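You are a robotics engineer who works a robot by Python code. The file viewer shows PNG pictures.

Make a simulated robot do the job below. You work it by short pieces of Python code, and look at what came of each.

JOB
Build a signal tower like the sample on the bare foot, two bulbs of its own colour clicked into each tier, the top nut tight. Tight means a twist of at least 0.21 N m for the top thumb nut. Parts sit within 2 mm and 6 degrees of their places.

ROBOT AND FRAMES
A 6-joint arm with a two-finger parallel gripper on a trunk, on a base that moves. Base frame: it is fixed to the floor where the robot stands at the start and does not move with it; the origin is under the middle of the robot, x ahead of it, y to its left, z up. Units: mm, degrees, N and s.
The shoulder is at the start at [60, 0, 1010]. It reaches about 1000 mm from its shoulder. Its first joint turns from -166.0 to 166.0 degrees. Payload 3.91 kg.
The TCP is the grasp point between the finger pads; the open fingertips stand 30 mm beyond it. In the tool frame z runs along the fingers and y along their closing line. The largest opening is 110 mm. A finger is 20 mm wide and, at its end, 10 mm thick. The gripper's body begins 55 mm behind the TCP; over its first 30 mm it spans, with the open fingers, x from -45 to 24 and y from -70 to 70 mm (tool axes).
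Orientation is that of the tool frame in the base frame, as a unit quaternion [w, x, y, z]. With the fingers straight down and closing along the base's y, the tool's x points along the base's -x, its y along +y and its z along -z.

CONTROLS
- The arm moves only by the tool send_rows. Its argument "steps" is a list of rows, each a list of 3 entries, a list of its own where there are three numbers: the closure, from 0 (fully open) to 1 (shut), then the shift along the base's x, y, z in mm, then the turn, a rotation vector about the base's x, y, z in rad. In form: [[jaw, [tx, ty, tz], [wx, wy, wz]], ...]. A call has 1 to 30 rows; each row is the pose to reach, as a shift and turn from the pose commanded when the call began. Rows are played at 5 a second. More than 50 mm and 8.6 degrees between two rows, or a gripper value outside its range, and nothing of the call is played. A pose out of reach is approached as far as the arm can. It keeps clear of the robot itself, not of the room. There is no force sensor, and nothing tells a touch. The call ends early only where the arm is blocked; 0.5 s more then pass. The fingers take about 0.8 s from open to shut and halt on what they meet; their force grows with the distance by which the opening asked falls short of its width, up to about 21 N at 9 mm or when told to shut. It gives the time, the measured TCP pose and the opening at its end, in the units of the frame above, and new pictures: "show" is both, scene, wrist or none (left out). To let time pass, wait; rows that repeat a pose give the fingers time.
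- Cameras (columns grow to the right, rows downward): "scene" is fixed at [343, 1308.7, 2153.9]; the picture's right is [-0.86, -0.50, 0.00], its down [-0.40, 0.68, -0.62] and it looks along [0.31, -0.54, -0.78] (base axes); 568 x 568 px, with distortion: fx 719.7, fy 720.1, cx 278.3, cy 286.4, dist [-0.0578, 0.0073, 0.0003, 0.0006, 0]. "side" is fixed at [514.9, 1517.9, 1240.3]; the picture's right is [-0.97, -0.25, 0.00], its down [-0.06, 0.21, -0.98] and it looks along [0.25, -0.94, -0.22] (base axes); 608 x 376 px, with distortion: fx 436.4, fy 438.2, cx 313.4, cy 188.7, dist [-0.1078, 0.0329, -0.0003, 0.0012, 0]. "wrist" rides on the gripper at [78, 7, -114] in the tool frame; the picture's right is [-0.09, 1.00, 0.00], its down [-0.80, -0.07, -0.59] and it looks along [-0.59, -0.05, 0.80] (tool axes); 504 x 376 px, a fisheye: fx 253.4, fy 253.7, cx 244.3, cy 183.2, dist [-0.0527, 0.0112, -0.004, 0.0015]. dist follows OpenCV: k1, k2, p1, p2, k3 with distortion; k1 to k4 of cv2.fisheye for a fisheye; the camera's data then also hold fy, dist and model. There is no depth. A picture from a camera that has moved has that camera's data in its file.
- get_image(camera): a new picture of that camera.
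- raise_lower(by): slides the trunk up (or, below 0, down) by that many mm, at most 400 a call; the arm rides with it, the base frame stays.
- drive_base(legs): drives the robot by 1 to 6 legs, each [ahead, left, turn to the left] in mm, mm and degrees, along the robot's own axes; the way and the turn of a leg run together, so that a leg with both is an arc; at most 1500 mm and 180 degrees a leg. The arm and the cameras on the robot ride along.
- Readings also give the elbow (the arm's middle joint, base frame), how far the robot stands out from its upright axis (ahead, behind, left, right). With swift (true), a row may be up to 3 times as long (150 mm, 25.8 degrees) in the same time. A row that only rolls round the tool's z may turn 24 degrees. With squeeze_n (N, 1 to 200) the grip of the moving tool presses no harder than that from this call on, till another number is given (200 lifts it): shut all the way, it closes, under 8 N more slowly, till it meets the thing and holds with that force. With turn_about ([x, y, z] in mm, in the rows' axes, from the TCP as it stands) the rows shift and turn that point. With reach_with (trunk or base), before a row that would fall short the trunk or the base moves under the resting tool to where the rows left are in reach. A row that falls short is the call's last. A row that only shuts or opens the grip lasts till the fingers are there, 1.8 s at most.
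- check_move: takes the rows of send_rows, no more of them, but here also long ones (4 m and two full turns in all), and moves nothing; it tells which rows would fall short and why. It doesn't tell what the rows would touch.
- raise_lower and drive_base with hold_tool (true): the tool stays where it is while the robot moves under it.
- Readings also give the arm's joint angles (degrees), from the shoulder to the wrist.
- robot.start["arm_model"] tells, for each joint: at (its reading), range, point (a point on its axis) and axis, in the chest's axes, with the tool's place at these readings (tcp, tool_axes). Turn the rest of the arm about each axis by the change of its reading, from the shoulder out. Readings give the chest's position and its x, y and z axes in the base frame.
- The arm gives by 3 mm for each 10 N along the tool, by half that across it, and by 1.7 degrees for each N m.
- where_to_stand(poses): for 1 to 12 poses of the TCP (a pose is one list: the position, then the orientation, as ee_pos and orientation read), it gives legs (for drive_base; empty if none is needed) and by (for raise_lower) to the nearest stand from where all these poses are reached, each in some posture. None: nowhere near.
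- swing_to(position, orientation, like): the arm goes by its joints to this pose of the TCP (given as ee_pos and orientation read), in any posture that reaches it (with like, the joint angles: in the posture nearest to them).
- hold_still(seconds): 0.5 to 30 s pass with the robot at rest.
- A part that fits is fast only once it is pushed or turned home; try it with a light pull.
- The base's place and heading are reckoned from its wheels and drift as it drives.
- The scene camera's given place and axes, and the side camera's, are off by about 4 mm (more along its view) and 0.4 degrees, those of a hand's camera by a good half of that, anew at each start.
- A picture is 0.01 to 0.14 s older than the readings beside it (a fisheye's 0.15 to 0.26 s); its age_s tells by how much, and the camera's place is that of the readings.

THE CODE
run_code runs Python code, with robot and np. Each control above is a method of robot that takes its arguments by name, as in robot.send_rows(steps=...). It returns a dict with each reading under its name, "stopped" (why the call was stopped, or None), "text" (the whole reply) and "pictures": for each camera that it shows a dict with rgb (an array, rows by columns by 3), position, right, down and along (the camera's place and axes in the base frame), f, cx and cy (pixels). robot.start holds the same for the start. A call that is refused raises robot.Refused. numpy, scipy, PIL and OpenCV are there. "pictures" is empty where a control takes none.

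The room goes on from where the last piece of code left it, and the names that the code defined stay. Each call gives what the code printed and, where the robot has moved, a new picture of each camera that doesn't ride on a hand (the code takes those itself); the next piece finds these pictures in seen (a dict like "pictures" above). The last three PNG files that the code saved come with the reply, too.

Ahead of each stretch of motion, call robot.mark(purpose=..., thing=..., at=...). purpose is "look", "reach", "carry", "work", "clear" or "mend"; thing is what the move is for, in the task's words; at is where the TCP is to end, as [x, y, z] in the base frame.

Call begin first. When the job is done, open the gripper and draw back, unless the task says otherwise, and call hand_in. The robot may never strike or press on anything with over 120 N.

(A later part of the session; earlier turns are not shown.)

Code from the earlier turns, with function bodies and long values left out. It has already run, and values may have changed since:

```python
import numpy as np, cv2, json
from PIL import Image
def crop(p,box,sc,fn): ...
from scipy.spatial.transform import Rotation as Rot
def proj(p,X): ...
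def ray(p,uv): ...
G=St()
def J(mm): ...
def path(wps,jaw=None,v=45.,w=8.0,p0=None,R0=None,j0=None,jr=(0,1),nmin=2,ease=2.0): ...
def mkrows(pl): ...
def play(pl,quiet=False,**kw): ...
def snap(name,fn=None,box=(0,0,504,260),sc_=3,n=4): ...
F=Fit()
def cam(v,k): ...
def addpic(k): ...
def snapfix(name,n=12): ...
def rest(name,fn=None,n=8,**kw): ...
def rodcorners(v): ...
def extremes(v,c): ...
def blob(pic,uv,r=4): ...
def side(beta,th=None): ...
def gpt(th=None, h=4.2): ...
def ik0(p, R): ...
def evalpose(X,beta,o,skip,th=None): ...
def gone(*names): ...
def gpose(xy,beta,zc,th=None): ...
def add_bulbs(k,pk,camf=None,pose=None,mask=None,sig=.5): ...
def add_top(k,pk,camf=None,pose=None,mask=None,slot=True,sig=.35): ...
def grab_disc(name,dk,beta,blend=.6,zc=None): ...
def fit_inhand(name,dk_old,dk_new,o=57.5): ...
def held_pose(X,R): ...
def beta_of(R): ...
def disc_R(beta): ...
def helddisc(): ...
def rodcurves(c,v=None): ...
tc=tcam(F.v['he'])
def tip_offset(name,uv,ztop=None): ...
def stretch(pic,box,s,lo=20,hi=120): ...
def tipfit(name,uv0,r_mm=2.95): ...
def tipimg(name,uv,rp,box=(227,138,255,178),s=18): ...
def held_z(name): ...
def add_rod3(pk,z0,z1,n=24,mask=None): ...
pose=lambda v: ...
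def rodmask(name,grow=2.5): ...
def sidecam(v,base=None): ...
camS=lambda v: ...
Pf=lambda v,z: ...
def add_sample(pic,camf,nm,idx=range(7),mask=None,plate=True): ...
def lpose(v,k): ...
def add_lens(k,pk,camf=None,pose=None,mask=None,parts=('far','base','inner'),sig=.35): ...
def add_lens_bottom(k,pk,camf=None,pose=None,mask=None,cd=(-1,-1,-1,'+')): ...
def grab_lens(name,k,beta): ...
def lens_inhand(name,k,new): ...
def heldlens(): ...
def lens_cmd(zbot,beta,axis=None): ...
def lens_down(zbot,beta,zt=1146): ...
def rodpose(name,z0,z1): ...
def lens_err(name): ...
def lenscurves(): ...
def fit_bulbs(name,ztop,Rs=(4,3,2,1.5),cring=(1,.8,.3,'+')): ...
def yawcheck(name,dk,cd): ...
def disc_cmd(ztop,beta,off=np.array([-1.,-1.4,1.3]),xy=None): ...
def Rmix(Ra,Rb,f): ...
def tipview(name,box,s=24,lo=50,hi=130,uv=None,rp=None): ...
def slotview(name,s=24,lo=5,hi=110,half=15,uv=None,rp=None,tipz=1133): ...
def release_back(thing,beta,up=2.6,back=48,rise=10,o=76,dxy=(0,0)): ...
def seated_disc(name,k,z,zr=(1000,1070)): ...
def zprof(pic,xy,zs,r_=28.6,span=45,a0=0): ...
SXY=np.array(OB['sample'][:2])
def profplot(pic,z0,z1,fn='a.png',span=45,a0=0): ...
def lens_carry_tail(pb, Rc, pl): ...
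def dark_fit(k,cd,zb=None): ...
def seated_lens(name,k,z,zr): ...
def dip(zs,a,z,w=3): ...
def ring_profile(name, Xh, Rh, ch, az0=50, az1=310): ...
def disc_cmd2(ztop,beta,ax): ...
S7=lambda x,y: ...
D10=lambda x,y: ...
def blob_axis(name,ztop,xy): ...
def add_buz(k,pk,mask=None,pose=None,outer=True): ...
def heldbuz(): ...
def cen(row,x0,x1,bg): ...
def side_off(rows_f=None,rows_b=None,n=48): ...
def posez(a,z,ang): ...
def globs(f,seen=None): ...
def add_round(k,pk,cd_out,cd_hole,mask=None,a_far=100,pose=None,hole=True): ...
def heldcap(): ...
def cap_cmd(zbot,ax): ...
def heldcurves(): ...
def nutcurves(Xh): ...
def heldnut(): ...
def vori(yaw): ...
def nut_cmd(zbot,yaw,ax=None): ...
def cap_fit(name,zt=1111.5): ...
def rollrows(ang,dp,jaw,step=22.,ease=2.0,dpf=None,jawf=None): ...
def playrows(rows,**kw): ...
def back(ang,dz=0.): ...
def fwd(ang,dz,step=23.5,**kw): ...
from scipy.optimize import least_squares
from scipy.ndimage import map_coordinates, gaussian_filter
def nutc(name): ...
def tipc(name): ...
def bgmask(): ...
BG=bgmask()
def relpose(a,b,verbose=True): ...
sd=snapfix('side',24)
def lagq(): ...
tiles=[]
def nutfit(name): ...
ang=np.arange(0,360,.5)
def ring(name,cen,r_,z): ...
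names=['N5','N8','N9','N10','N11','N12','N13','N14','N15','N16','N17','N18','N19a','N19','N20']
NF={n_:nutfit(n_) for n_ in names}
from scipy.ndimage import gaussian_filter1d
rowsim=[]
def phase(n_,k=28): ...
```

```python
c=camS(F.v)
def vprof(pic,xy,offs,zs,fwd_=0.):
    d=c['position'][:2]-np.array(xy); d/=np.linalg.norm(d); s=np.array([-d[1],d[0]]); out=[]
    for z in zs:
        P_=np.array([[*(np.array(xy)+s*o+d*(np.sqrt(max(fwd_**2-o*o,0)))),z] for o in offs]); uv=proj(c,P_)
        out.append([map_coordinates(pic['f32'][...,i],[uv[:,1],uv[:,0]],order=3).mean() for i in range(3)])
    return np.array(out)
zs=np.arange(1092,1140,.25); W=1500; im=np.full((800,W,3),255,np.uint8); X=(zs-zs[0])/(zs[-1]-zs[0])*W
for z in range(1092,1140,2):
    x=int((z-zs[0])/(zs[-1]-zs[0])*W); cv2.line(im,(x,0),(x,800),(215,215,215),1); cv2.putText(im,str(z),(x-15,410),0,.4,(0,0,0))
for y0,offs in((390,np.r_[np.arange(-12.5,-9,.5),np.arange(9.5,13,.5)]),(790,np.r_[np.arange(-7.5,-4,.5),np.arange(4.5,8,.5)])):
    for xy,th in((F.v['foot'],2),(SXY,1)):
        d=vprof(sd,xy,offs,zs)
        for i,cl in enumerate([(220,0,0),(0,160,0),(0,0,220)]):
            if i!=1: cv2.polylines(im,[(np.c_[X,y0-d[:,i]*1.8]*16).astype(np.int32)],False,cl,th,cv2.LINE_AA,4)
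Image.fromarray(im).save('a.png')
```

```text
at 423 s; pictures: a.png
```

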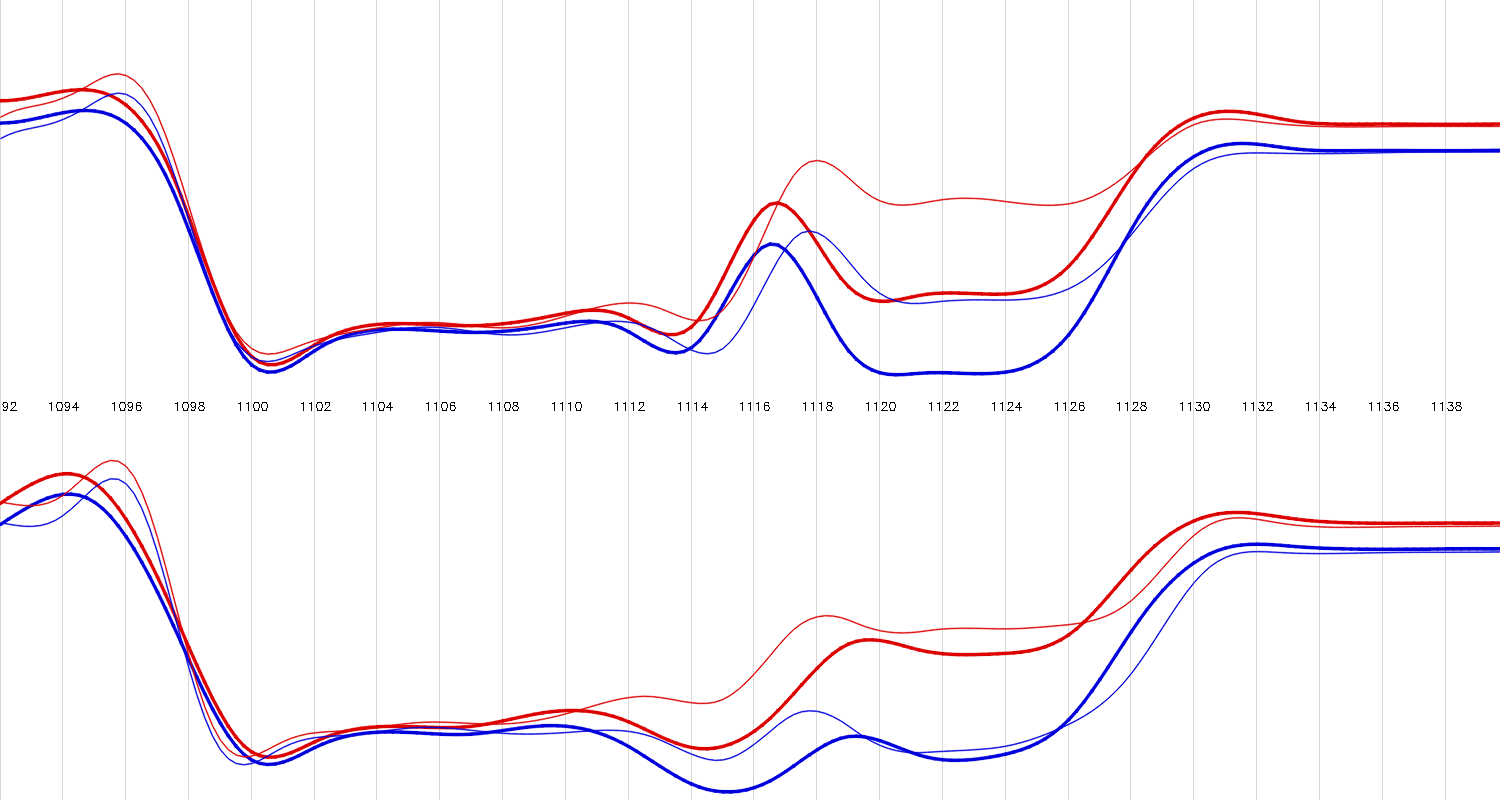

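```python
YY,XX=np.mgrid[0:376,0:504]
def relpose2(a,b,m):
    A,B=G.pics[a],G.pics[b]; c=cam(F.v,a)
    def world(uv):
        d=ray(c,uv); o=c['position']; t1=(858.-o[2])/np.minimum(d[:,2],-1e-3); X1=o+d*t1[:,None]
        # table edge from the picture mask
        ontab=TM[np.clip(uv[:,1].round().astype(int),0,375),np.clip(uv[:,0].round().astype(int),0,503)]
        t_=np.where(ontab==1,t1,np.where(ontab==2,(873.-o[2])/np.minimum(d[:,2],-1e-3),np.minimum((0-o[2])/np.minimum(d[:,2],-1e-3),3500)))
        return (o+d*t_[:,None]-c['tp'])@c['tR']
    def fw(Xt,x): return proj(tc,(Xt-x[:3])@Rot.from_rotvec(np.radians(x[3:])).as_matrix())
    x=np.r_[(B['cp']-A['cp'])@A['cR'],np.degrees(Rot.from_matrix(A['cR'].T@B['cR']).as_rotvec())]; xc=x.copy()
    uvall=np.c_[XX.ravel(),YY.ravel()].astype(float); Xall=world(uvall)
    g=lambda im:cv2.resize(np.clip(im*1.4,0,255),None,fx=2,fy=2,interpolation=cv2.INTER_CUBIC).clip(0,255).astype(np.uint8)
    ga=g(A['f32'].mean(2))
    for it in range(2):
        mp=fw(Xall,x).reshape(376,504,2).astype(np.float32); wb=cv2.remap(B['f32'].mean(2),mp[...,0],mp[...,1],cv2.INTER_CUBIC)
        mb=cv2.remap(cv2.erode(BG,np.ones((9,9),np.uint8),borderValue=0),mp[...,0],mp[...,1],cv2.INTER_NEAREST)
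        mm=cv2.resize(m*BG*mb,None,fx=2,fy=2,interpolation=cv2.INTER_NEAREST)
        p0_=cv2.goodFeaturesToTrack(ga,80,.01,10,mask=mm,blockSize=9)
        p1_,st,_=cv2.calcOpticalFlowPyrLK(ga,g(wb),p0_,None,winSize=(19,19),maxLevel=1,criteria=(3,60,.001)); ok=st[:,0]==1
        ua=(p0_[ok,0]+.5)/2-.5; ub=fw(world((p1_[ok,0]+.5)/2-.5),x); Xt=world(ua)
        res=lambda y:np.r_[(fw(Xt,y)-ub).ravel(),(y-xc)[:5]*[.2,.2,.2,.8,.8]]
        s_=least_squares(res,x,loss='cauchy',f_scale=.2); x=s_.x
    sig=1.48*np.median(abs(res(x))); cov=np.linalg.inv(s_.jac.T@s_.jac)*sig**2
    print(a,b,'n',len(ua),'sig %.2f'%sig,'true - cmd',(x-xc).round(2),'+-%.3f'%np.sqrt(cov[5,5]))
    return x-xc
S=lambda pts:(np.array(pts)/1.5).astype(np.int32)
TM=np.zeros((376,504),np.uint8); cv2.fillPoly(TM,[S([(245,0),(205,110),(175,210),(160,330),(500,330),(640,140),(700,40),(700,0)])],1); cv2.fillPoly(TM,[S([(218,185),(292,215),(250,325),(185,300)])],2)
m=np.ones((376,504),np.uint8); cv2.fillPoly(m,[S([(0,0),(240,0),(215,105),(100,130),(0,110)])],0); cv2.fillPoly(m,[S([(615,50),(756,60),(756,564),(500,564),(500,310),(620,130)])],0)
relpose2('N18','N19',m); relpose2('N18','N19a',m); relpose2('N18','N20',m); relpose2('N18','N17',m)
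```

```text
N18 N19 n 61 sig 0.16 true - cmd [ 0.22 -0.46 -1.2  -0.1   0.02 -0.31] +-0.019
N18 N19a n 68 sig 0.13 true - cmd [ 0.28 -0.64 -1.14 -0.08  0.03 -2.06] +-0.015
N18 N20 n 58 sig 0.36 true - cmd [ 3.89 -4.74  2.32 -0.23 -0.37 -0.37] +-0.118
N18 N17 n 78 sig 0.06 true - cmd [ 0.53 -0.12 -0.42 -0.11 -0.06 -0.  ] +-0.004
at 423 s; pictures: none, as the robot has not moved
```

```python
pe=G.p+np.array([-110,25,120.])
pl=path([(G.p+[0,0,45],None),(G.p+[-25,6,95],None),(pe,None)],jaw=J(70),j0=J(50),v=35)
print(robot.check_move(steps=mkrows(pl))['text'])
robot.mark(purpose='clear',thing='top thumb nut',at=[float(x) for x in pe])
playrows([[J(50),[0,0,0],[0,0,0]]])
snap('N21',n=10); addpic('N21'); print('lag',lagq())
play(pl)
relpose('N20','N21')
rest('END','a.png',box=(0,0,504,376),sc_=2.5,n=8)
sd=snapfix('side',24); sc=snapfix('scene',12)
crop(sd,(130,120,350,290),6,'b.png')
zs,a_,b_=profplot(sd,870,1135,'c.png')
```

```text
every row is in reach
t 423.3 stop None pos [ 804.9  501.7 1145.1] err [ 1.2 -1.1  0.6] rot [-0.11  0.01  0.  ] open 50.1 q [-7.5, 17.5, 0.0, 93.1, -0.1, 69.3, 104.5]
lag -0.08553878101887458
t 426.0 stop None pos [ 693.3  524.4 1266.8] err [-0.4 -3.4  2.3] rot [ 0.27 -0.14  0.  ] open 70.2 q [-9.8, -3.0, 0.0, 93.7, 0.3, 89.1, 106.8] chest [353.0, 617.0, 1099.4]
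N20 -> N21 n 177 sig 0.07 shift [ 0.16  0.56 -0.52] rot [-0.028 -0.015  0.002] +-0.003 cmd rot [0. 0. 0.] cmd shift [0. 0. 0.]
at 426 s; pictures: scene, side, a.png, b.png, c.png
```

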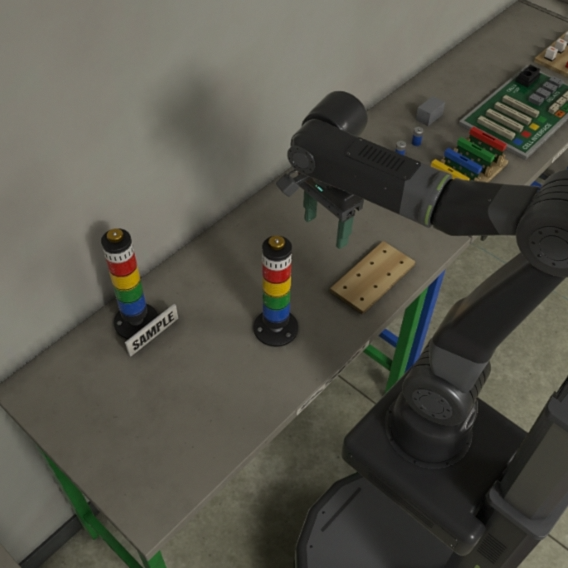

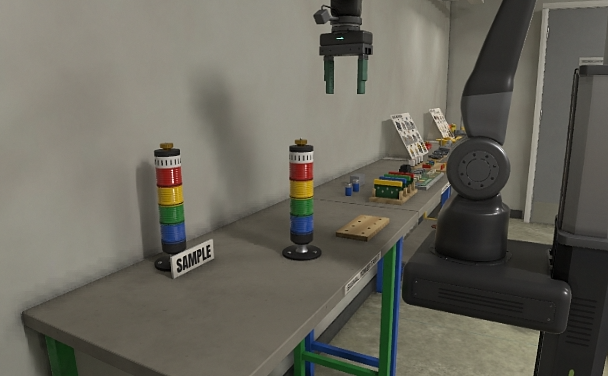

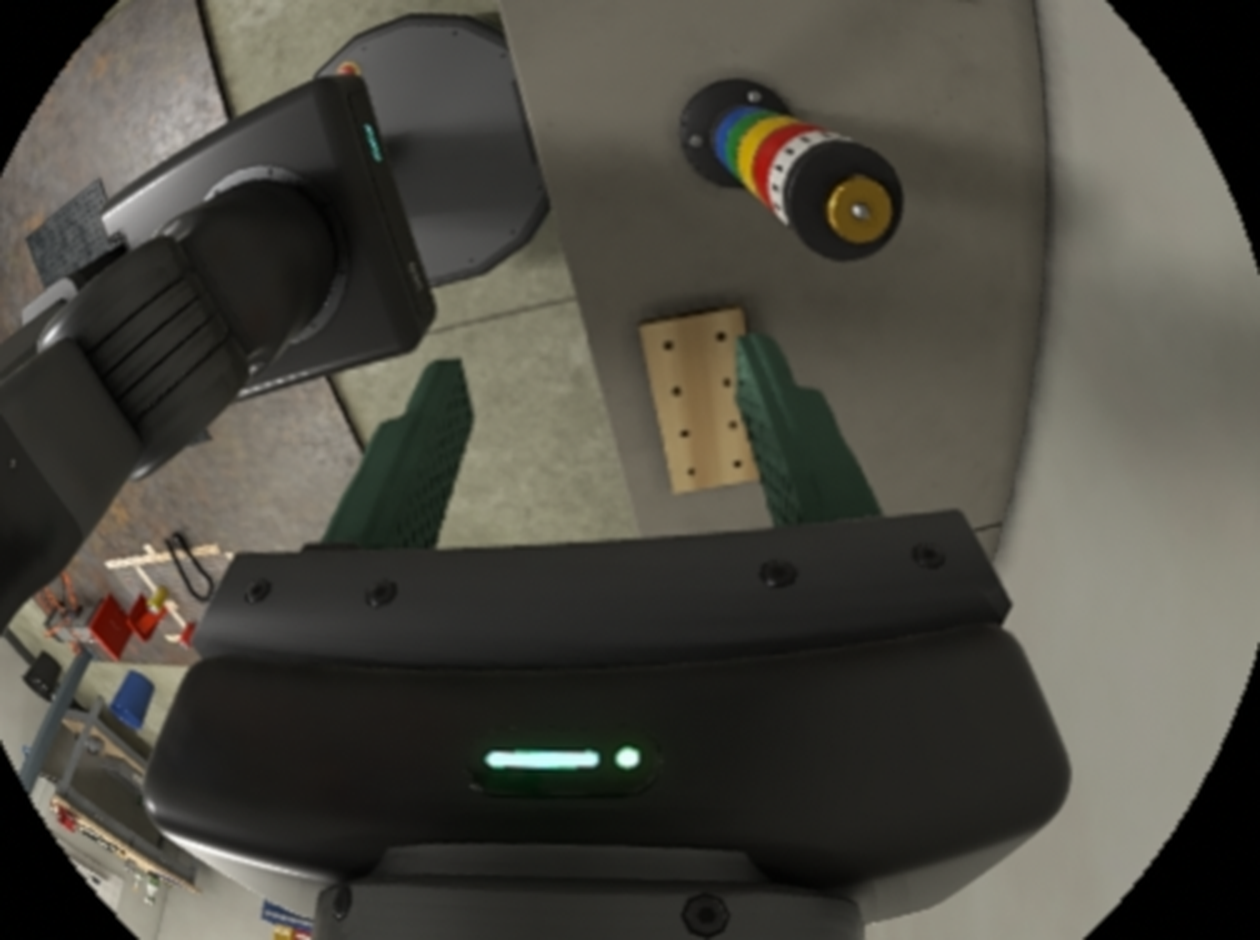

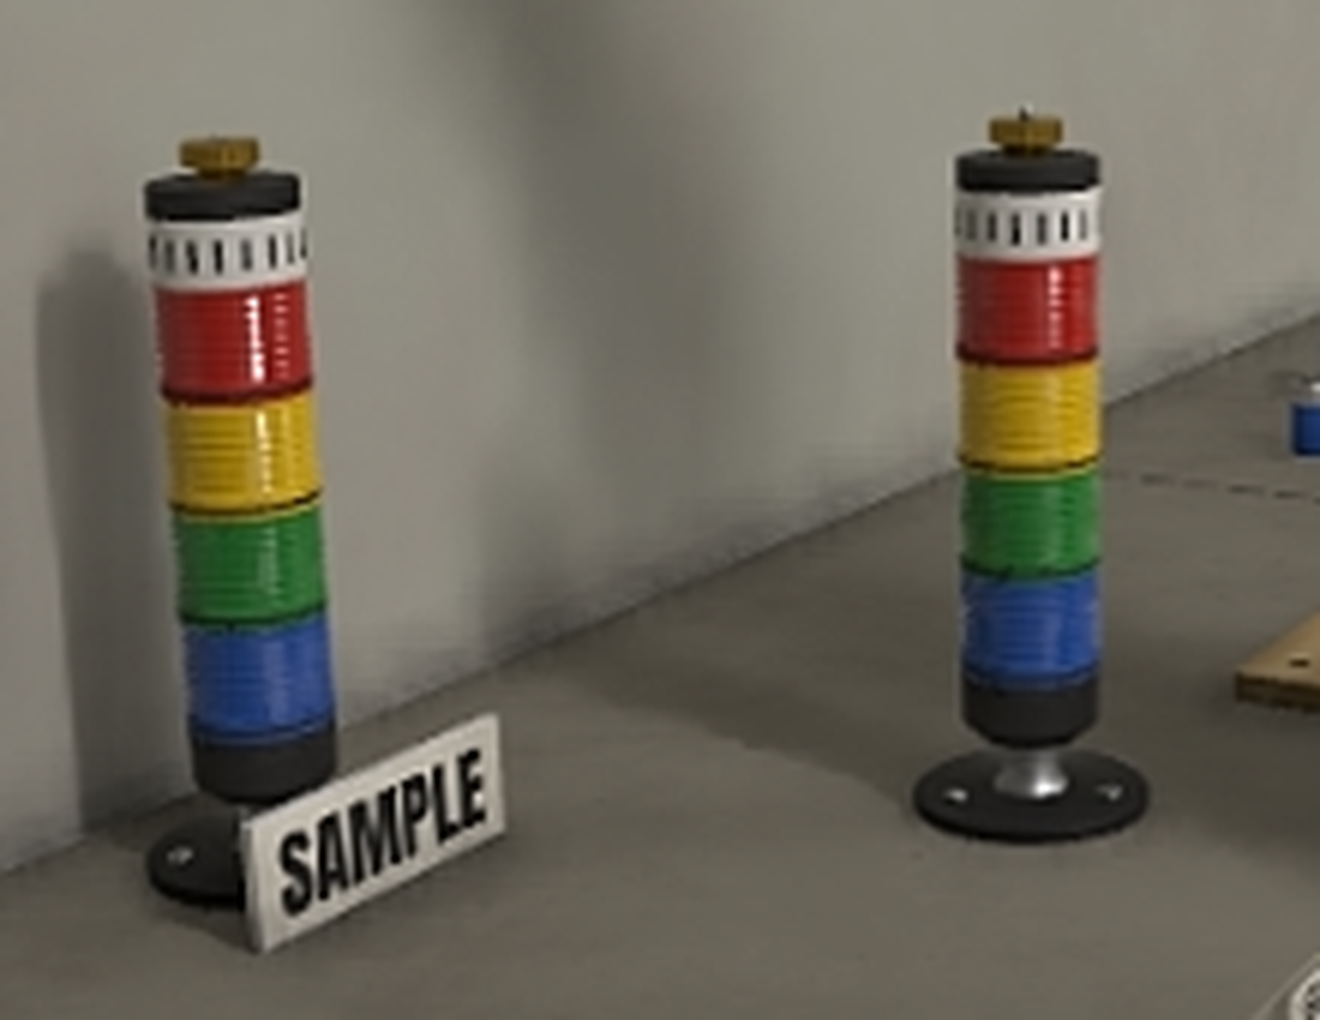

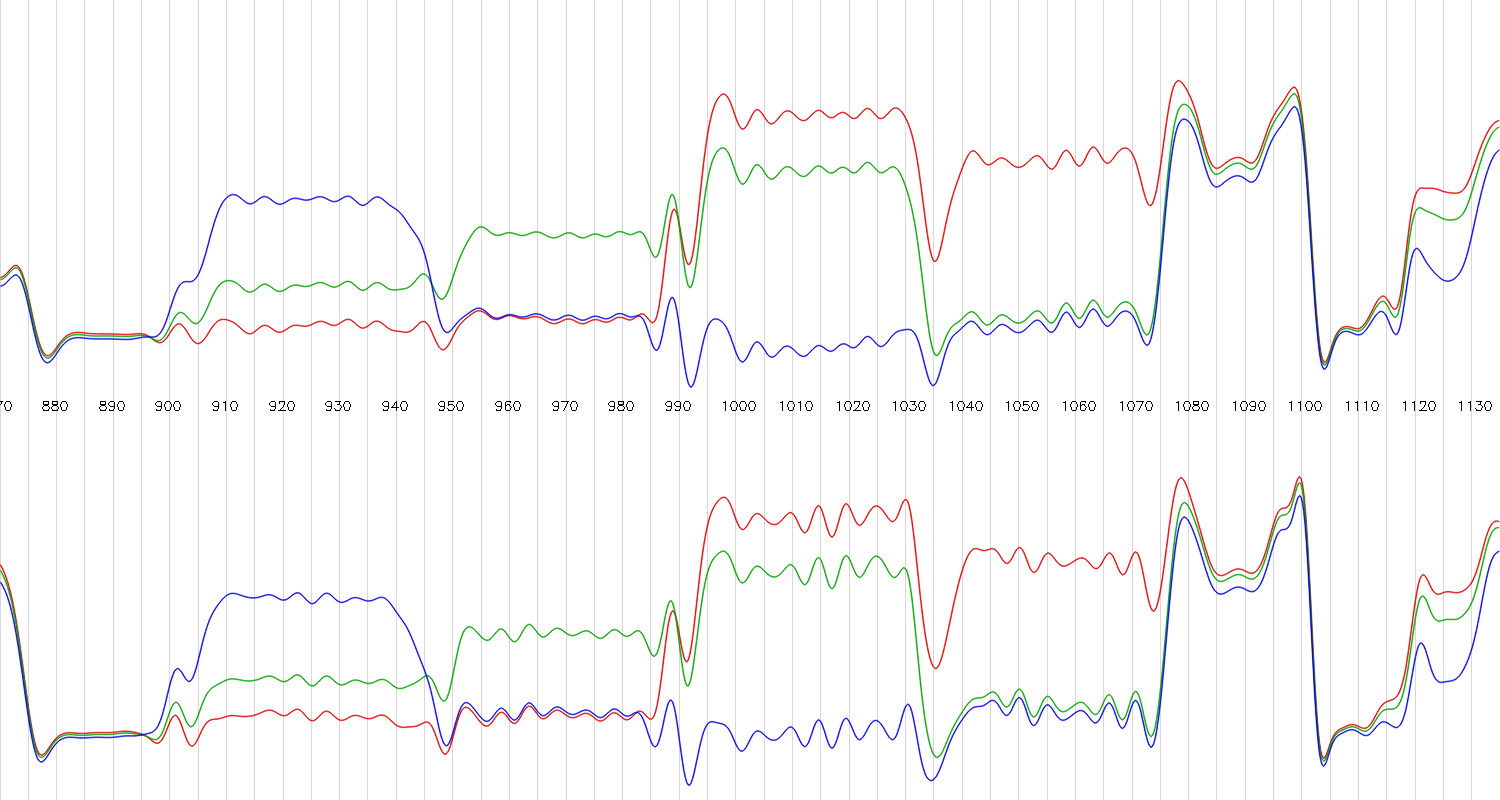

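```python
L_=[]
for p_,R_,r_ in G.log:
    e=(np.array(r_['ee_pos'])-p_+[0,0,-1.3])@R_
    L_.append((abs(e[2]),r_['t'],e.round(1),r_['opening'],np.round(p_,0)))
for l in sorted(L_,key=lambda l:-l[0])[:14]: print('t',l[1],'give in tool axes',l[2],'-> %.0f N'%(l[0]/.3),'open',l[3],l[4])
a0=robot.start['pictures']['scene']['rgb']
Image.fromarray(np.hstack([a0,sc['rgb']])).resize((1704,852),Image.LANCZOS).save('a.png')
```

```text
t 87.7 give in tool axes [-1.3 -1.7 -6.5] -> 22 N open 10.9 [979. 770. 884.]
t 24.9 give in tool axes [-1.7 -1.2 -6.3] -> 21 N open 10.6 [972. 154. 886.]
t 54.6 give in tool axes [-2.1 -2.1 -6.2] -> 21 N open 10.5 [883. 162. 885.]
t 107.3 give in tool axes [ 0.1 -0.6 -5.8] -> 19 N open 10.7 [968. 802. 885.]
t 142.7 give in tool axes [ 0.2 -2.3 -5.8] -> 19 N open 10.5 [973. 477. 884.]
t 125.7 give in tool axes [-0.5 -1.4 -5.8] -> 19 N open 10.7 [994. 498. 884.]
t 328.6 give in tool axes [ 2.8  0.5 -5.4] -> 18 N open 57.2 [ 807.  490. 1107.]
t 70.5 give in tool axes [-0.7 -1.6 -5.3] -> 18 N open 10.8 [855. 149. 886.]
t 172.8 give in tool axes [ 3.4  0.8 -5.3] -> 18 N open 57.3 [802. 489. 924.]
t 41.6 give in tool axes [-1.7 -2.4 -4.7] -> 16 N open 10.6 [985. 124. 886.]
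t 374.6 give in tool axes [ 0.8  2.6 -4.7] -> 16 N open 27.3 [ 804.  503. 1146.]
t 303.2 give in tool axes [ 1.2  0.8 -4.2] -> 14 N open 56.9 [ 794.  492. 1077.]
t 190.3 give in tool axes [ 0.3  1.  -3.9] -> 13 N open 56.8 [801. 487. 945.]
t 304.9 give in tool axes [ 1.7 -0.4 -3.7] -> 12 N open 57.0 [ 795.  494. 1077.]
at 426 s; pictures: a.png
```

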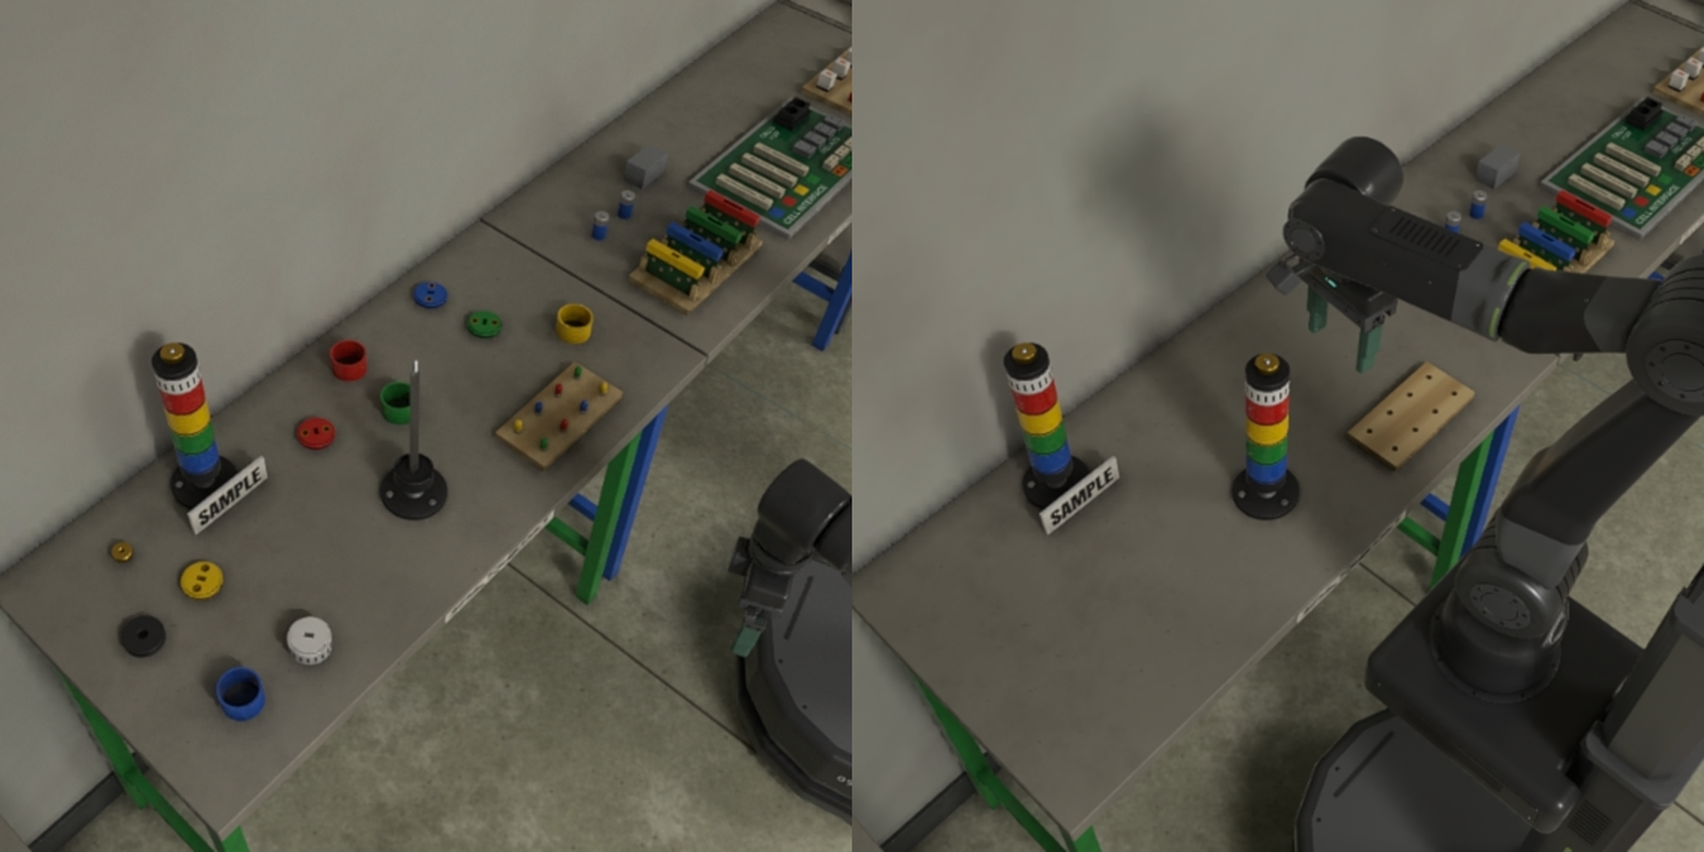

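Request:
hand_in()

```text
Handed in.
```

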